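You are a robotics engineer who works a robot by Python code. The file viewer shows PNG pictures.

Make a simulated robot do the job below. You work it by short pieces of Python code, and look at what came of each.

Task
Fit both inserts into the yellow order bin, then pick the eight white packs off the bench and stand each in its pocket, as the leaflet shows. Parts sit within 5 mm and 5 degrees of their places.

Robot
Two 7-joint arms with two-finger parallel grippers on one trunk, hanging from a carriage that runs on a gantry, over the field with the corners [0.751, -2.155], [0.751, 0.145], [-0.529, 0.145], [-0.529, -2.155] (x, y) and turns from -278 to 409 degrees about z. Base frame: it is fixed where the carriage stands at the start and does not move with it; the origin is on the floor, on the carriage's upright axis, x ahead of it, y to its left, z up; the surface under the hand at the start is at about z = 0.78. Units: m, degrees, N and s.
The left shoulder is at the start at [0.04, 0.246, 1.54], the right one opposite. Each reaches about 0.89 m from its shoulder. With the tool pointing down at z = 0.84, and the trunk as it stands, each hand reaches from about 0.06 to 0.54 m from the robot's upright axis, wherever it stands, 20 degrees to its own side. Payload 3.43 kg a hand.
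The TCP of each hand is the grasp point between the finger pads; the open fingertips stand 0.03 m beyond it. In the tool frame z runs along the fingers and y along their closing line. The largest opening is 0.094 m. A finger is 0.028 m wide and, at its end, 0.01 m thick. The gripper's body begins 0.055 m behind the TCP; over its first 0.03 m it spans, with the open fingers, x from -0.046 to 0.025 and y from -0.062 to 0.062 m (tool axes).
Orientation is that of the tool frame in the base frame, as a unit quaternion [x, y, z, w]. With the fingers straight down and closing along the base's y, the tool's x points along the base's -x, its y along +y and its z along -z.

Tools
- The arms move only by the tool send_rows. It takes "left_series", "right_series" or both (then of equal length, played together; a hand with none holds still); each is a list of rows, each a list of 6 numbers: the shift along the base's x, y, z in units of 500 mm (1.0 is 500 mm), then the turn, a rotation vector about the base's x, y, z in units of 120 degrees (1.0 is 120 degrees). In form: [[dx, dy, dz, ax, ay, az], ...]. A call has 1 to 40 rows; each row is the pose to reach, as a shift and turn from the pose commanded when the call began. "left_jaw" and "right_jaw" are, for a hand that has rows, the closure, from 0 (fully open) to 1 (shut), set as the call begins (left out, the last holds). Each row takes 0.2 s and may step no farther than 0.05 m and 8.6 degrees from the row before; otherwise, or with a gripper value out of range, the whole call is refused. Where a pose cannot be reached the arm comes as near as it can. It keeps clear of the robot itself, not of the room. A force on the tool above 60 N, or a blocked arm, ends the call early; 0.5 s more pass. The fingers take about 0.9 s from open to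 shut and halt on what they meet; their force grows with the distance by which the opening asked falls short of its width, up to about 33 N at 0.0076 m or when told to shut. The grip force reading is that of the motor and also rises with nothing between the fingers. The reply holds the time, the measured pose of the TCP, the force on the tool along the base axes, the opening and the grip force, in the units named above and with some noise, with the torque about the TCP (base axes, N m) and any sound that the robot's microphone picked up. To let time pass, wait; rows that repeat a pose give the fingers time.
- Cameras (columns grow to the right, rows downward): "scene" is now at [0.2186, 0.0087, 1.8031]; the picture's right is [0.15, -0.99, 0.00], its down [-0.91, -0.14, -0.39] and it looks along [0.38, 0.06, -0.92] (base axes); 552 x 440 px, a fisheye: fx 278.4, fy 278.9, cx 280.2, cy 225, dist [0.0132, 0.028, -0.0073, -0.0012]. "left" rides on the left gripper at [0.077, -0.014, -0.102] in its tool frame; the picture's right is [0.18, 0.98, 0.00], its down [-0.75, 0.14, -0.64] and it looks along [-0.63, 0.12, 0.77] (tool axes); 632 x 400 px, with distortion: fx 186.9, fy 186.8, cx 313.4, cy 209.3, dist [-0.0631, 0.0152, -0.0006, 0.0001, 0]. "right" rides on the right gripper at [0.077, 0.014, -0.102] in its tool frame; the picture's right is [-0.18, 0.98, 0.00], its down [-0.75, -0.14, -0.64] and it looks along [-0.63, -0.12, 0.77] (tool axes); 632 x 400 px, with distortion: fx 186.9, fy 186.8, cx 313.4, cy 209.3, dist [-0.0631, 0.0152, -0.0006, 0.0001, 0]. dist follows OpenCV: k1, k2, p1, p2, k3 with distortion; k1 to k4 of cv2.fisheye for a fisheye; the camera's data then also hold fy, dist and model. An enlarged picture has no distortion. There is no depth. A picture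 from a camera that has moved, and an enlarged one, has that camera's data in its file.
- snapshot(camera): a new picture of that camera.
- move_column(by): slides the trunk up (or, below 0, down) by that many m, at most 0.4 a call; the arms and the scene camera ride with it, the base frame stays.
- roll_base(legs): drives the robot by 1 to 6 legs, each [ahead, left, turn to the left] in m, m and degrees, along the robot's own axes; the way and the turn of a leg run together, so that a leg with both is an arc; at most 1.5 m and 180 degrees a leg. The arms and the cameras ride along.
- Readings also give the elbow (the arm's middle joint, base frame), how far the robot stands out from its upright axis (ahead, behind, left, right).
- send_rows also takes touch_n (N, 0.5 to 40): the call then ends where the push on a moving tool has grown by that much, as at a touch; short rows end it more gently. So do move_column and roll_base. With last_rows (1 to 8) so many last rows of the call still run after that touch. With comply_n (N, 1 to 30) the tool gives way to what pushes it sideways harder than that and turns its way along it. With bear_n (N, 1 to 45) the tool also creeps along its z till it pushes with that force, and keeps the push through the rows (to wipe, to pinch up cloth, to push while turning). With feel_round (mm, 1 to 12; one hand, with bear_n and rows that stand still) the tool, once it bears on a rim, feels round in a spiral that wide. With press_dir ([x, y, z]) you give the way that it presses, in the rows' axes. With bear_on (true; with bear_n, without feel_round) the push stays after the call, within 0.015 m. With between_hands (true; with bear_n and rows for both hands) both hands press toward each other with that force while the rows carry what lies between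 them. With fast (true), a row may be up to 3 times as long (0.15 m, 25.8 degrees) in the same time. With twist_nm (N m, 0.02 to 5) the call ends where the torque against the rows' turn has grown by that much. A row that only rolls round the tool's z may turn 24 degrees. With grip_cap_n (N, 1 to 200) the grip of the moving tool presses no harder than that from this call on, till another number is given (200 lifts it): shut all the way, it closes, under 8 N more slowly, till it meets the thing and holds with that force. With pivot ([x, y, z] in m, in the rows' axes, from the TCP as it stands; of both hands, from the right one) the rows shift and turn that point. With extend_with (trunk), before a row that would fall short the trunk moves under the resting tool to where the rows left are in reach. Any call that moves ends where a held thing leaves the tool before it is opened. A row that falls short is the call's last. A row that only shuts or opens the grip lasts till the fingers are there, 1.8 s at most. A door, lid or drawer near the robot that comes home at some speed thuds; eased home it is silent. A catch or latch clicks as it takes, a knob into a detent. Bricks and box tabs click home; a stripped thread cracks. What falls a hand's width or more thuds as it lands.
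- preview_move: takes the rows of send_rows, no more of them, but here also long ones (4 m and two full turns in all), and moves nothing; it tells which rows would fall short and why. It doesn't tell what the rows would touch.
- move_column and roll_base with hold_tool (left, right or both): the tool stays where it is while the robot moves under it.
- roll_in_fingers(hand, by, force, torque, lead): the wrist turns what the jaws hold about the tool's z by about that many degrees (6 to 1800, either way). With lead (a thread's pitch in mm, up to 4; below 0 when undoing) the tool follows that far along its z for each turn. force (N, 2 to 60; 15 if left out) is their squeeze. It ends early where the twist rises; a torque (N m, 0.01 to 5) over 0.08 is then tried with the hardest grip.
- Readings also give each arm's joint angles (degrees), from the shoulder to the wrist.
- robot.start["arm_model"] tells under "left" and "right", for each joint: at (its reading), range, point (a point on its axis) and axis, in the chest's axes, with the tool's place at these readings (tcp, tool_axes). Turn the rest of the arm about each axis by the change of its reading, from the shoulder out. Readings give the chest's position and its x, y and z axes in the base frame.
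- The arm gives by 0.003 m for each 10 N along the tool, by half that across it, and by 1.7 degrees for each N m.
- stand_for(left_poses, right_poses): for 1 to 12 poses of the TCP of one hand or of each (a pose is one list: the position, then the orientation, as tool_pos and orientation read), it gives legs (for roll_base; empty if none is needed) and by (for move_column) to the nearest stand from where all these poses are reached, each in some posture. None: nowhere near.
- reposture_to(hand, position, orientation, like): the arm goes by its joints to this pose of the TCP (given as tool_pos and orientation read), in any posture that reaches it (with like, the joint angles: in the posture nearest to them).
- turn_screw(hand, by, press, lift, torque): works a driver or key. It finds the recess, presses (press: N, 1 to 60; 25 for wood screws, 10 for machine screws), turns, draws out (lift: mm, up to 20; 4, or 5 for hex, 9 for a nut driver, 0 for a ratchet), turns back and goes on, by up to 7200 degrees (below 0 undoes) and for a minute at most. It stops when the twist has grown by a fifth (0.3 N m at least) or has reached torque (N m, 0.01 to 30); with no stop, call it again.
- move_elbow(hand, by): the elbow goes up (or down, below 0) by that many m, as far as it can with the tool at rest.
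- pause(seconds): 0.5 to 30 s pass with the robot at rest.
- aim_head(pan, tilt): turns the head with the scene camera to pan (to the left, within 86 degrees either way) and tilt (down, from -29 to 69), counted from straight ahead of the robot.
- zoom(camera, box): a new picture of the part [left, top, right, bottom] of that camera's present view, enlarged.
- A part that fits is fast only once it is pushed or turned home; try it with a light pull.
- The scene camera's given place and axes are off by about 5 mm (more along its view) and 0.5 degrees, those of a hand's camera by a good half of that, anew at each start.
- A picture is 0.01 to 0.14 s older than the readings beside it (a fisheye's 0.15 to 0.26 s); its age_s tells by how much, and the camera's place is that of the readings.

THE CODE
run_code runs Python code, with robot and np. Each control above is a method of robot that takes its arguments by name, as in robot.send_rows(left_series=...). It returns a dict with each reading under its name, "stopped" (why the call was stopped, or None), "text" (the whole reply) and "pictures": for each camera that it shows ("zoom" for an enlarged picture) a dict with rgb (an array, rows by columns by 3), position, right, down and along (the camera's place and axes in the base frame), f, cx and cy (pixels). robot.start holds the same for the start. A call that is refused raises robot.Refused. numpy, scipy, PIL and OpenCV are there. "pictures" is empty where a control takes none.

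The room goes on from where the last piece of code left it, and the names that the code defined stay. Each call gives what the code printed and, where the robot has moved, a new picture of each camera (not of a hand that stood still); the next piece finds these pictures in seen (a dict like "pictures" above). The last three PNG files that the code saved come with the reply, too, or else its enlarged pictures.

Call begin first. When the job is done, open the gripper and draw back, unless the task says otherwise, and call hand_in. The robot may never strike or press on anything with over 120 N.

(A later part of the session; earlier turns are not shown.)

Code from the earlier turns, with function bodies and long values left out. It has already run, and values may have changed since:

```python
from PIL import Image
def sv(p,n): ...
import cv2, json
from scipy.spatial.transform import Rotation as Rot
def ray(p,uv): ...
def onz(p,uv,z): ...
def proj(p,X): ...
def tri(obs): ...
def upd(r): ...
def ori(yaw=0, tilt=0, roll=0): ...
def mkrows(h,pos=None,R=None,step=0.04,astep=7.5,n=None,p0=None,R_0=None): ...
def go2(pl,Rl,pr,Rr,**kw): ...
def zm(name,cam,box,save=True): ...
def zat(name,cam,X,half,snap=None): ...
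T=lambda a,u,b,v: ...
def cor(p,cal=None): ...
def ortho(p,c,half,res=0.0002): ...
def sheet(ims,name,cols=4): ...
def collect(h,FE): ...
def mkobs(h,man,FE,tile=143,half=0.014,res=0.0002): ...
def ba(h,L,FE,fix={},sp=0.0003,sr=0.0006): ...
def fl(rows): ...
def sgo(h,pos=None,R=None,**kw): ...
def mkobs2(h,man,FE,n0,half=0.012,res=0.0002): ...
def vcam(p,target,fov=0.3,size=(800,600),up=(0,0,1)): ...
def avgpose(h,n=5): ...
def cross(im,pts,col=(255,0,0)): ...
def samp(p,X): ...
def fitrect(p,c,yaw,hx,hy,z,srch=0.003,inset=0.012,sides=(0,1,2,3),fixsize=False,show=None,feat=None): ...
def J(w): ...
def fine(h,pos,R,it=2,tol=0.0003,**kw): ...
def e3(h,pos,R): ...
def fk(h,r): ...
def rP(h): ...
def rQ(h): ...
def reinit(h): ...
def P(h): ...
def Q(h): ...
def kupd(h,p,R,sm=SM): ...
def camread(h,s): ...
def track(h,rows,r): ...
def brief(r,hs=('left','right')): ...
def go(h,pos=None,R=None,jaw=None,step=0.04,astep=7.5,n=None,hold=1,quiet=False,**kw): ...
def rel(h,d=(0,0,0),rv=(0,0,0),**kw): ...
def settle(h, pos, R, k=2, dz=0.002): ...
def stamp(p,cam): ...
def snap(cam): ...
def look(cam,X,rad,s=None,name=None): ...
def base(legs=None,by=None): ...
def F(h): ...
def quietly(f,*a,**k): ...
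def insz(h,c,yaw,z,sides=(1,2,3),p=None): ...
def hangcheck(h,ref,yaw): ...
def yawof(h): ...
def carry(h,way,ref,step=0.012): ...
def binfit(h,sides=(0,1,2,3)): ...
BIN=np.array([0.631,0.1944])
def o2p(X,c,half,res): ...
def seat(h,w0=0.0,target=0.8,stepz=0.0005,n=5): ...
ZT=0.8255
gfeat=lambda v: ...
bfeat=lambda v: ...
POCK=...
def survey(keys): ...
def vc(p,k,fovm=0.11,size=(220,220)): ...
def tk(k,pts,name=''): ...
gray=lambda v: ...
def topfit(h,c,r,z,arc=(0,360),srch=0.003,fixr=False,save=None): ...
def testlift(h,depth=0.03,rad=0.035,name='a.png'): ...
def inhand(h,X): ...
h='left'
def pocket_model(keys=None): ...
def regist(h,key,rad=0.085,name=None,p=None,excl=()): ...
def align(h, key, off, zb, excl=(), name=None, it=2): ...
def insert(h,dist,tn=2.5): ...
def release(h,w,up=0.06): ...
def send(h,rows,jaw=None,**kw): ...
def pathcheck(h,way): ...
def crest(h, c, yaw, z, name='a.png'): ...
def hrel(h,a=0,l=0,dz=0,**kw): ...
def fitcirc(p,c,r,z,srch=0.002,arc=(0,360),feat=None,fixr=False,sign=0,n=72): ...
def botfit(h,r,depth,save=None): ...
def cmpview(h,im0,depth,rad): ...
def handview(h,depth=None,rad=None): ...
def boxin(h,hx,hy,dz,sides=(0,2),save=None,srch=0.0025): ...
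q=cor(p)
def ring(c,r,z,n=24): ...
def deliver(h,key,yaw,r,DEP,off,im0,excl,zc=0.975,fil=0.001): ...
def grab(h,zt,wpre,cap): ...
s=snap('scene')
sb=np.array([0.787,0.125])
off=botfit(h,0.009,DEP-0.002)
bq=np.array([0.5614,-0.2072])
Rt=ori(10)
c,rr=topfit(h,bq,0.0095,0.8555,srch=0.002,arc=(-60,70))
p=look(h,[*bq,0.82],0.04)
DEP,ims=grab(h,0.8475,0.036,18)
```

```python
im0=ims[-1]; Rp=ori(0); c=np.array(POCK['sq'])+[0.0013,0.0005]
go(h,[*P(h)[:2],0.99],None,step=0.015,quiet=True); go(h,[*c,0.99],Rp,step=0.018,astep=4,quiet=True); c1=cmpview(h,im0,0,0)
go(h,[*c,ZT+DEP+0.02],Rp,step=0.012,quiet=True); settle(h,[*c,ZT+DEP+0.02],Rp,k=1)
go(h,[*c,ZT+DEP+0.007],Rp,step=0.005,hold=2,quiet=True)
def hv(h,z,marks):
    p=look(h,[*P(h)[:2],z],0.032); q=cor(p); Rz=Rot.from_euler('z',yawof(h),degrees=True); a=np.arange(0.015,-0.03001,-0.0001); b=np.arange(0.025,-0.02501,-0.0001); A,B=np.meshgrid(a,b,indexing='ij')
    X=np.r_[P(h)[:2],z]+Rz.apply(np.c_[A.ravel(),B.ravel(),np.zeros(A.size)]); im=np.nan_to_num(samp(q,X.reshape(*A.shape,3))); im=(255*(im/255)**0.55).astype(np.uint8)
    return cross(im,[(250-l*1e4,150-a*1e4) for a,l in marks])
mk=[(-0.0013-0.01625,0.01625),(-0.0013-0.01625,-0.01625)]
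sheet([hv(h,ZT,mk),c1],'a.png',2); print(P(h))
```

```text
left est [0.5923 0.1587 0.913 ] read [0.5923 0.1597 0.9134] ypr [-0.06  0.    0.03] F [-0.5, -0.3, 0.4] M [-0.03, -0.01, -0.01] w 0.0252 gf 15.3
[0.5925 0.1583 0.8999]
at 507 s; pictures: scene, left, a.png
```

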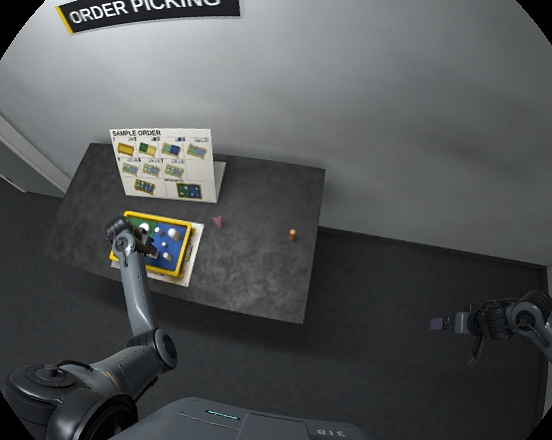

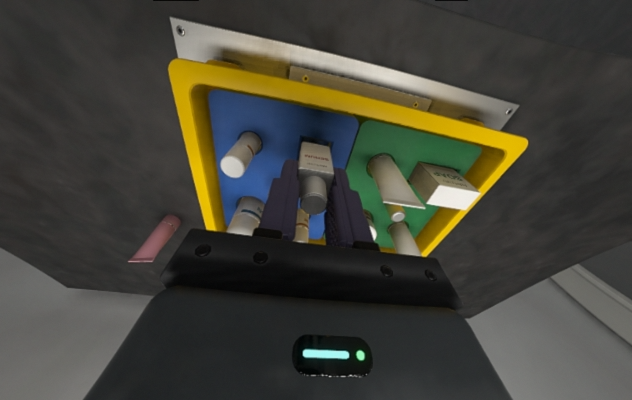

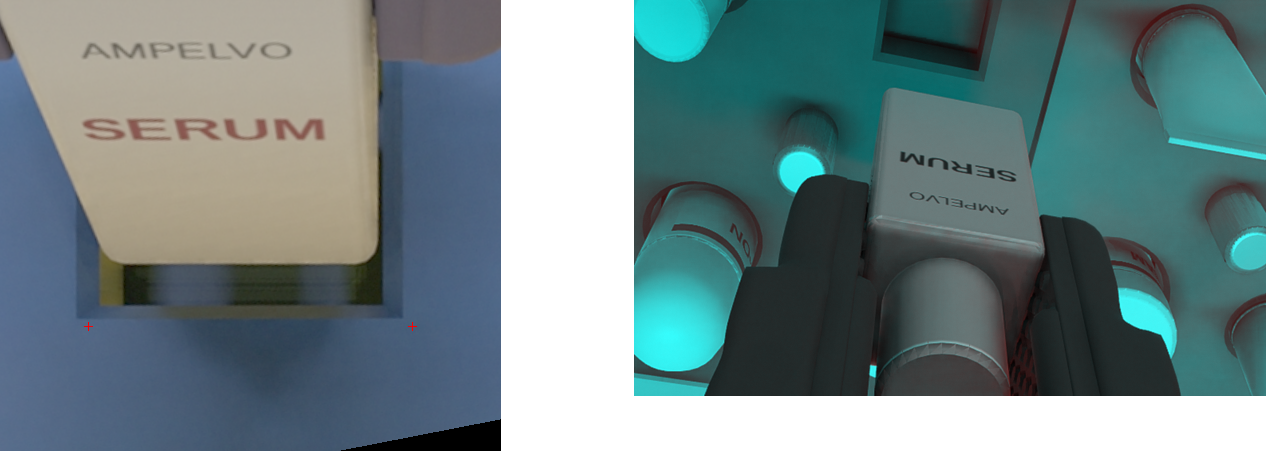

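```python
hrel(h,0.0007,0.001,-0.002,hold=2,quiet=True)
a=hv(h,ZT,mk)
insert(h,0.029,tn=2.0); print('bottom z',P(h)[2]-DEP)
sheet([a,handview(h)['rgb']],'a.png',2); Image.fromarray(cmpview(h,im0,0,0)).save('b.png')
```

```text
went down mm 24.2 TCP z 0.8736 stopped [-0.6, -0.2, 0.7]
  F [0.11 0.01 0.12] M [-0.01, 0.03, 0.02] w 0.0252
bottom z 0.8062031620116877
at 514 s; pictures: scene, left, a.png, b.png
```

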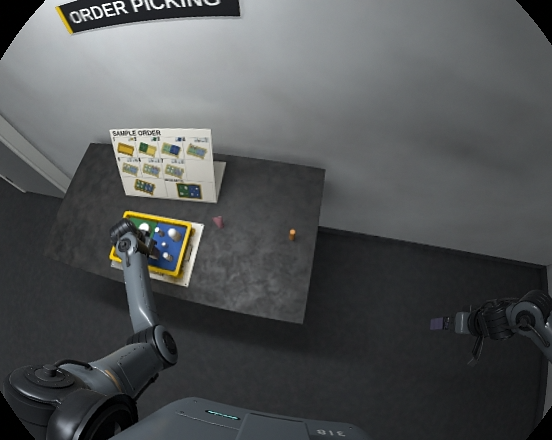

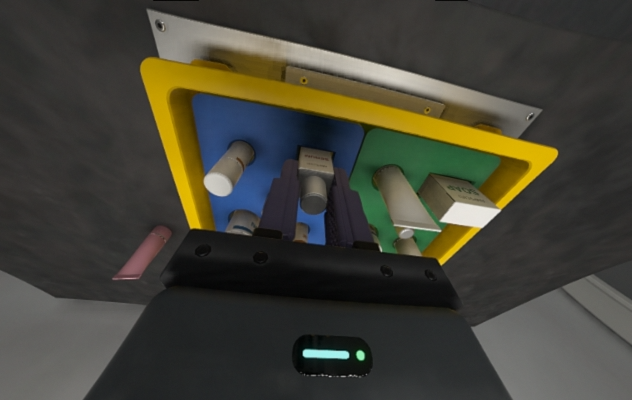

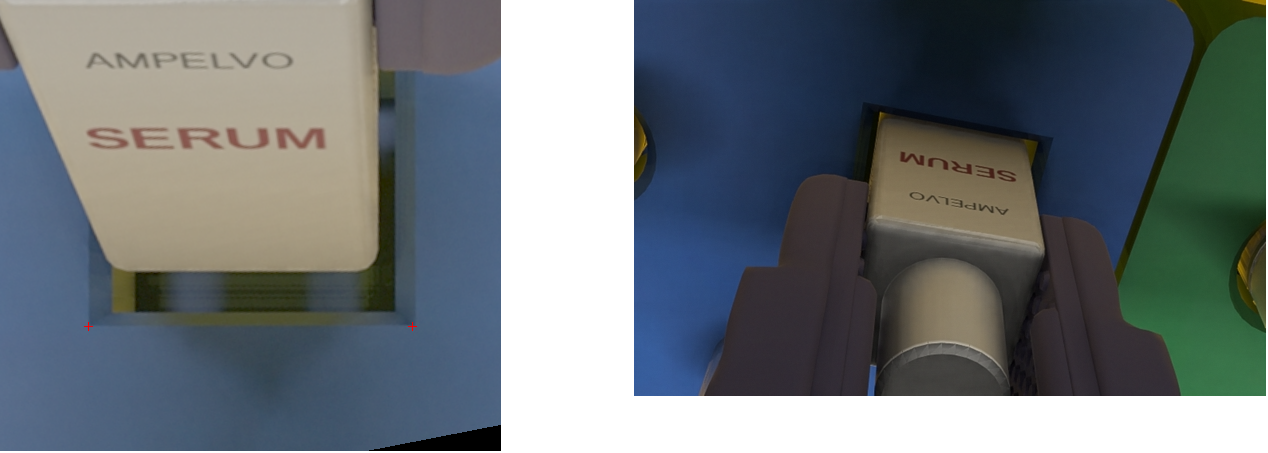

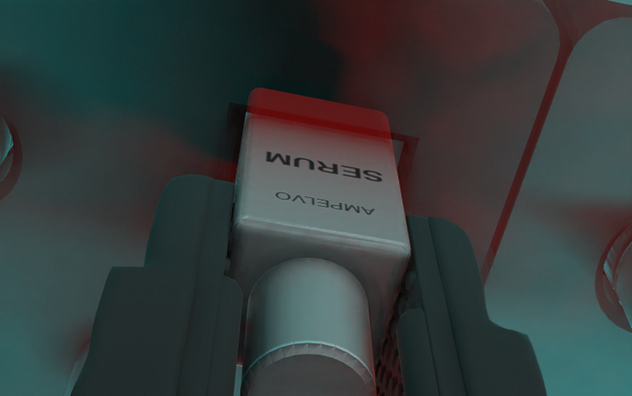

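```python
release(h,0.037,0.065)
go(h,[*P(h)[:2],1.0],None,quiet=True); rel(h,jaw=0,hold=4,quiet=True,grip_cap_n=200)
base(legs=[[0.03,0.16,0]])
pos=[0.665,0.205,1.03]; go(h,pos,ori(0),quiet=True); settle(h,pos,ori(0),k=2)
s=snap(h); p=stamp(robot.zoom(camera=h,box=[170,0,460,182])['pictures']['zoom'],h); q=cor(p)
cB,yB,_=fitrect(q,BIN,0,0.1,0.15,0.8445,inset=0.015,feat=lambda v:(v[:,0]+v[:,1])/2-v[:,2])
cg3,yg3,_=fitrect(q,[0.6317,0.2600],-0.2,0.082,0.0655,ZT,srch=0.002,feat=gfeat)
cb3,yb3,_=fitrect(q,[0.6321,0.127],-0.2,0.082,0.0655,ZT,srch=0.002,feat=bfeat)
print('green-bin',(cg3-cB)*1e3,yg3-yB,'blue-bin',(cb3-cB)*1e3,yb3-yB)
HT=dict(t1=0.0825,jar=0.0475,t2=0.0825,soap=0.056,s1=0.070,roll=0.067,s2=0.070,sq=0.076); ims=[]
for k in POCK:
    c=np.array(POCK[k])+((cg3-[0.6317,0.2597]) if k in('t1','jar','t2','soap') else (cb3-[0.6321,0.1267])); z=0.806+HT[k]
    pp=look(h,[*c,z],0.03,s); im=ortho(cor(pp),[*c,z],0.03,0.0002)
    cv2.circle(im,(150,150),25,(255,0,0),1); cv2.line(im,(30,150),(60,150),(255,0,0),1); cv2.line(im,(240,150),(270,150),(255,0,0),1); ims.append(cross(im,[(150,150)]))
sheet(ims,'a.png',4); Image.fromarray(ortho(q,[*BIN,ZT],(0.125,0.175),0.0004)).save('b.png')
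```

```text
seat F [0.01 0.28 0.36]
  open 0.0373 [0.19 0.18 0.19]
base [0.2541, -0.1808, 0.5] chest z 1.4879 stopped None [0.622  0.316  0.9997] [ 0.5235 -0.633   1.0695]
PREVIEW: left hand would fall short: row 4, 5 (row 4: the arm would meet the robot's body; short by 0.02 m and 0.0 degrees; another posture of the arm reaches the last pose; with extend_with the robot looks for a place from which the rows are in reach)
Traceback (most recent call last):
  File "code80", line 5, in <module>
    pos=[0.665,0.205,1.03]; go(h,pos,ori(0),quiet=True); settle(h,pos,ori(0),k=2)
                            ~~^^^^^^^^^^^^^^^^^^^^^^^^^
  File "code23", line 44, in go
    r=send(h,rows,jaw,**kw)
  File "code50", line 6, in send
    if not t.startswith('every row is in reach'): print('PREVIEW:',t[:500]); raise RuntimeError('unreachable')
                                                                             ^^^^^^^^^^^^^^^^^^^^^^^^^^^^^^^^^
RuntimeError: unreachable
at 524 s; pictures: scene, right, left
```

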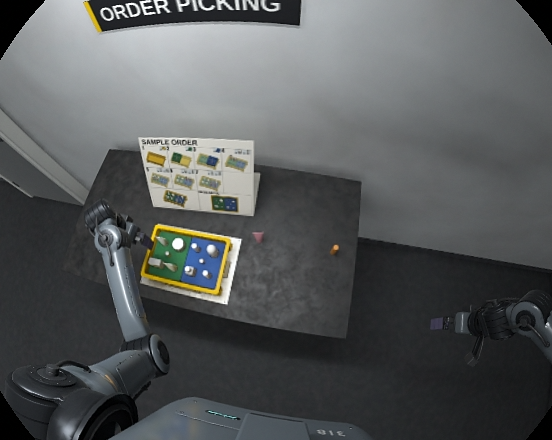

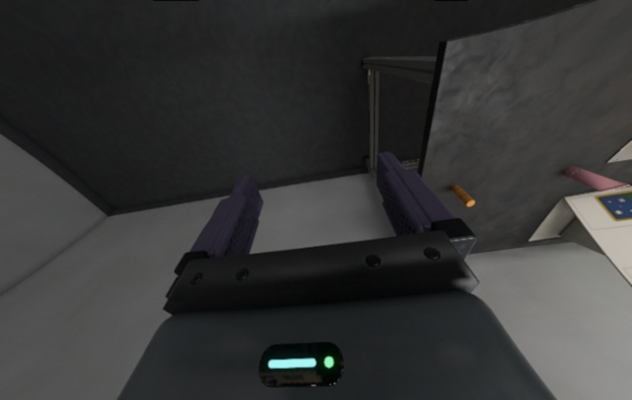

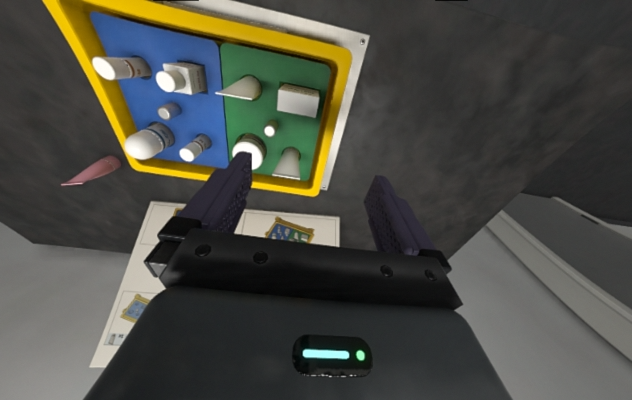

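```python
base(by=0.04); base(legs=[[0.03,-0.11,0]])
settle(h,P(h),Q(h),k=3,dz=-0.002)
s=snap(h); p=stamp(robot.zoom(camera=h,box=[170,0,460,182])['pictures']['zoom'],h); q=cor(p)
cB,yB,_=fitrect(q,BIN,0,0.1,0.15,0.8445,inset=0.015,feat=lambda v:(v[:,0]+v[:,1])/2-v[:,2])
cg3,yg3,_=fitrect(q,[0.6317,0.2600],-0.2,0.082,0.0655,ZT,srch=0.002,feat=gfeat)
cb3,yb3,_=fitrect(q,[0.6321,0.127],-0.2,0.082,0.0655,ZT,srch=0.002,feat=bfeat)
print('green-bin',(cg3-cB)*1e3,yg3-yB,'blue-bin',(cb3-cB)*1e3,yb3-yB)
HT=dict(t1=0.0825,jar=0.0475,t2=0.0825,soap=0.056,s1=0.070,roll=0.067,s2=0.070,sq=0.076); ims=[]
for k in POCK:
    c=np.array(POCK[k])+((cg3-[0.6317,0.2597]) if k in('t1','jar','t2','soap') else (cb3-[0.6321,0.1267])); z=0.806+HT[k]
    pp=look(h,[*c,z],0.03,s); im=ortho(cor(pp),[*c,z],0.03,0.0002)
    cv2.circle(im,(150,150),25,(255,0,0),1); cv2.line(im,(30,150),(60,150),(255,0,0),1); cv2.line(im,(240,150),(270,150),(255,0,0),1); ims.append(cross(im,[(150,150)]))
sheet(ims,'a.png',4); Image.fromarray(ortho(q,[*BIN,ZT],(0.125,0.175),0.0004)).save('b.png')
```

```text
base [0.2533, -0.1858, 0.4] chest z 1.5279 stopped None [0.6233 0.3147 1.0397] [ 0.5235 -0.6321  1.1096]
base [0.2811, -0.2949, -0.0] chest z 1.5271 stopped None [0.6535 0.2054 1.0406] [ 0.5526 -0.7426  1.1092]
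left est [0.6534 0.2054 1.0405] read [0.653  0.2052 1.0403] ypr [-0.46  0.    0.11] F [-0.7, 0.4, 0.7] M [0.03, -0.02, 0.02] w 0.0937 gf 0.1
rect c [0.6315 0.1949] yaw -0.04 size mm [199.4424 299.5737] n 89 inl 88
rect c [0.6324 0.2599] yaw -0.23 size mm [163.9857 131.4168] n 100 inl 92
rect c [0.6323 0.1272] yaw -0.37 size mm [164.803  131.6365] n 100 inl 98
green-bin [ 0.8924 65.051 ] -0.1891129630796636 blue-bin [  0.8337 -67.6476] -0.33216075951907
at 530 s; pictures: scene, right, left, a.png, b.png
```

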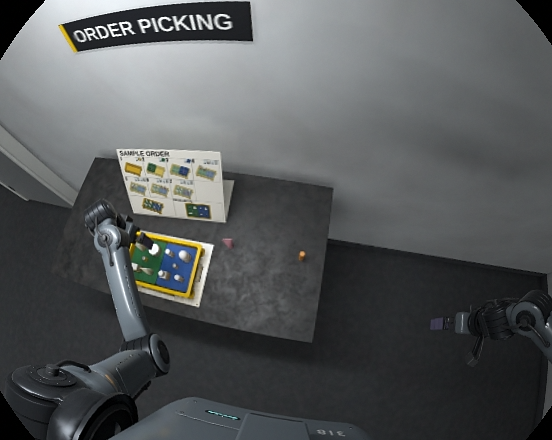

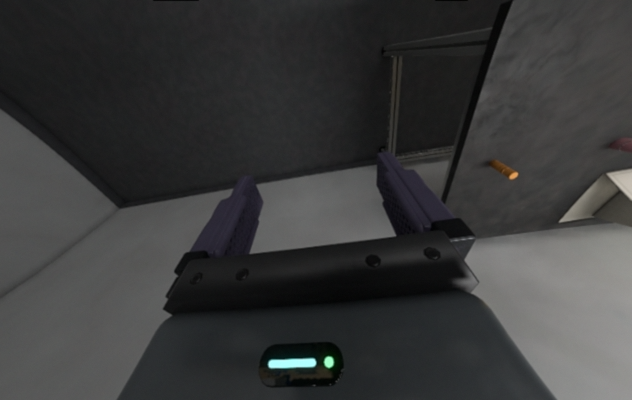

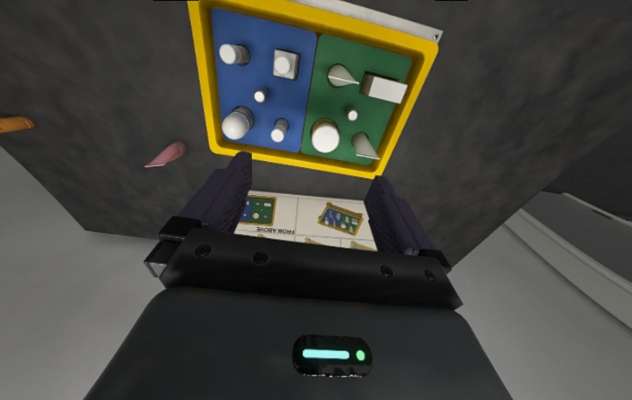

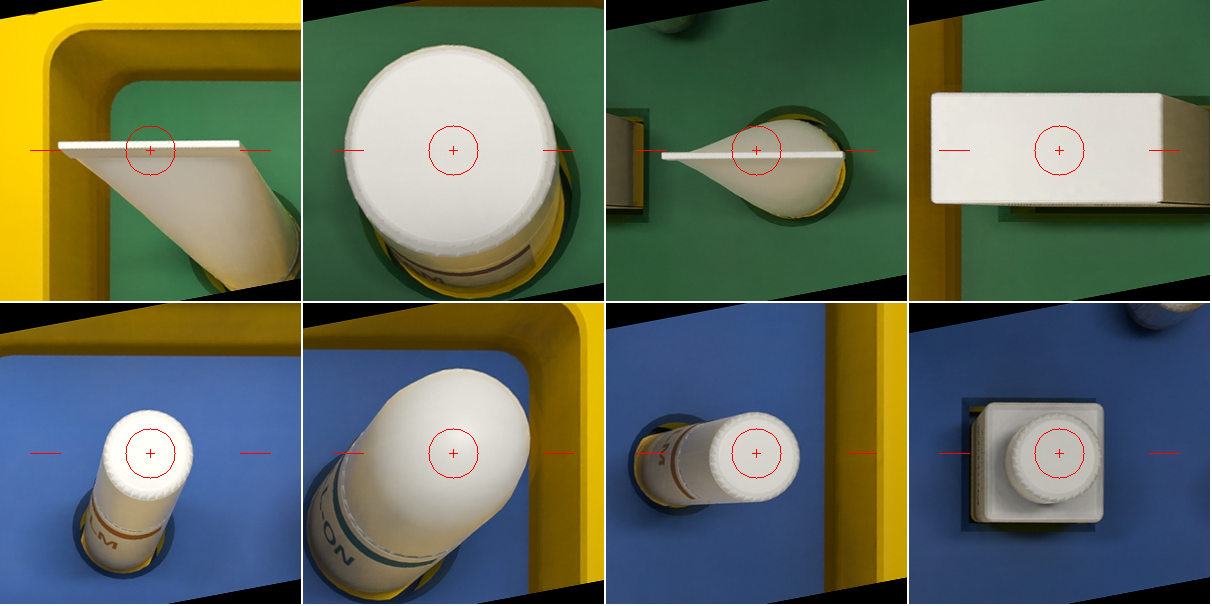

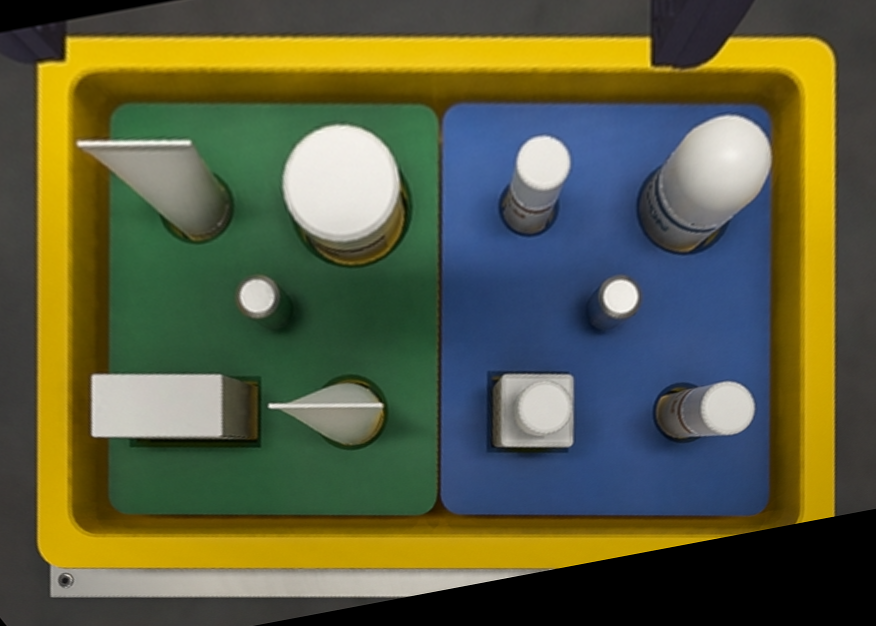

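```python
base(legs=[[-0.28,0.0,0]]); base(legs=[[0.0,0.29,0]])
r=upd(robot.pause(seconds=2)); s=snap('scene')
for n,X in [('pink',[0.7625,-0.045,0.876]),('orange',[0.7644,-0.3133,0.8566])]:
    print(n,proj(s,X))
p=look('scene',[0.66,0.06,0.82],0.42,s); Image.fromarray(cross(p['rgb'],proj(p,[[0.758,-0.0282,0.8783],[0.7677,-0.0625,0.8752],[0.7644,-0.3133,0.8566],[0.8569,-0.0061,0.782],[0.8274,0.4162,0.782]]))).save('a.png')
look('scene',[*BIN,0.84],0.18,s,name='b')
print(r['left_grip_width'],r['right_grip_width'],rP('left'),rP('right'))
```

```text
base [0.0014, -0.2951, 0.2] chest z 1.5278 stopped None [0.3735 0.206  1.0403] [ 0.2709 -0.7427  1.1096]
base [0.0004, -0.005, -0.3] chest z 1.5275 stopped None [0.3765 0.4893 1.0405] [ 0.267  -0.4597  1.1106]
pink [[315.9158 182.4228]]
orange [[381.9107 195.8178]]
0.0937 0.0942 [0.3765 0.4897 1.0404] [ 0.267  -0.4592  1.1106]
at 536 s; pictures: scene, right, left, a.png, b.png
```

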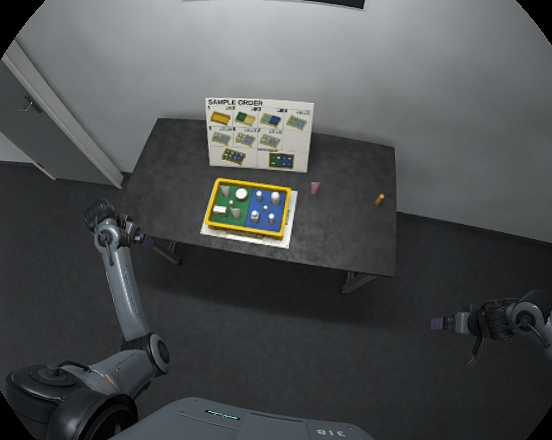

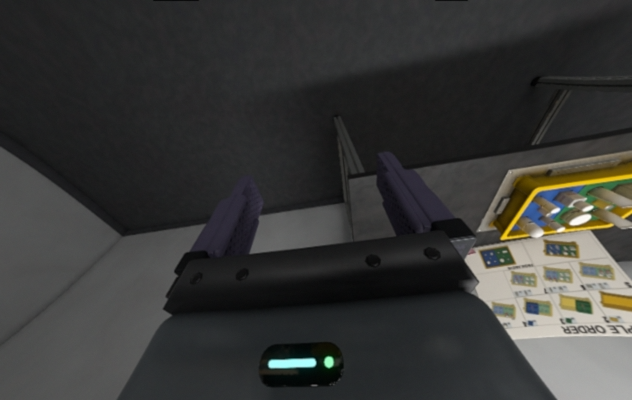

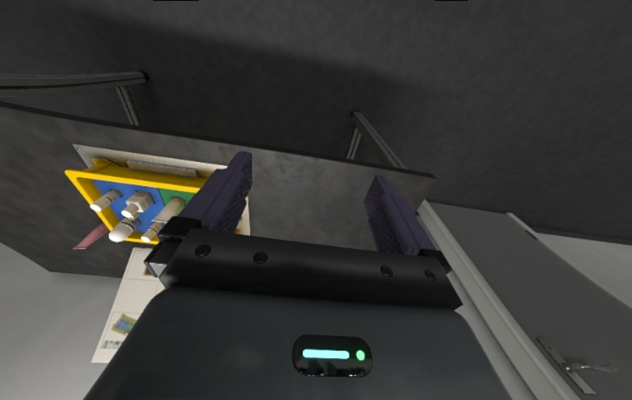

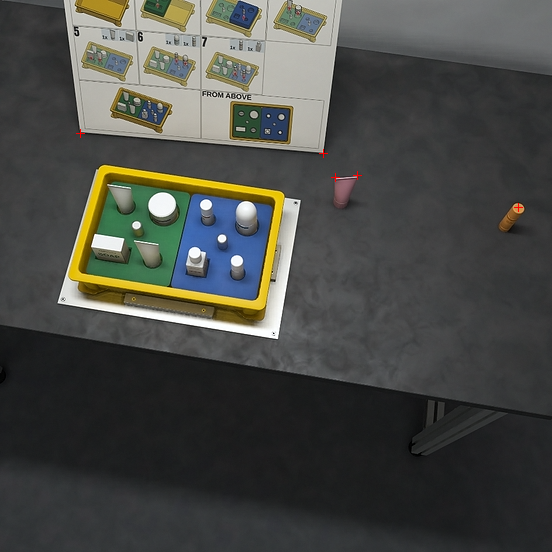

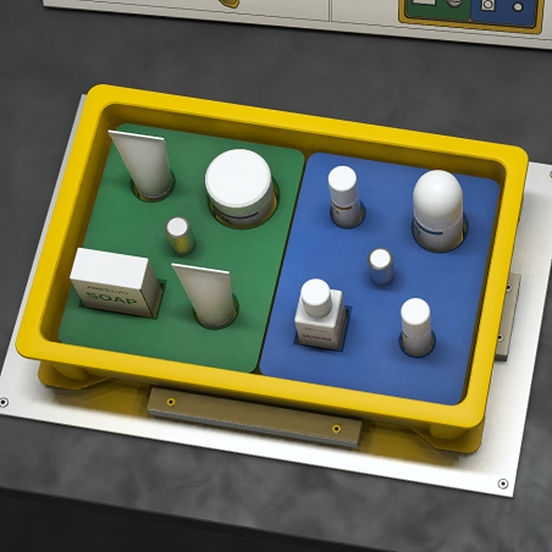

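Request:
hand_in()

```text
Handed in.
```

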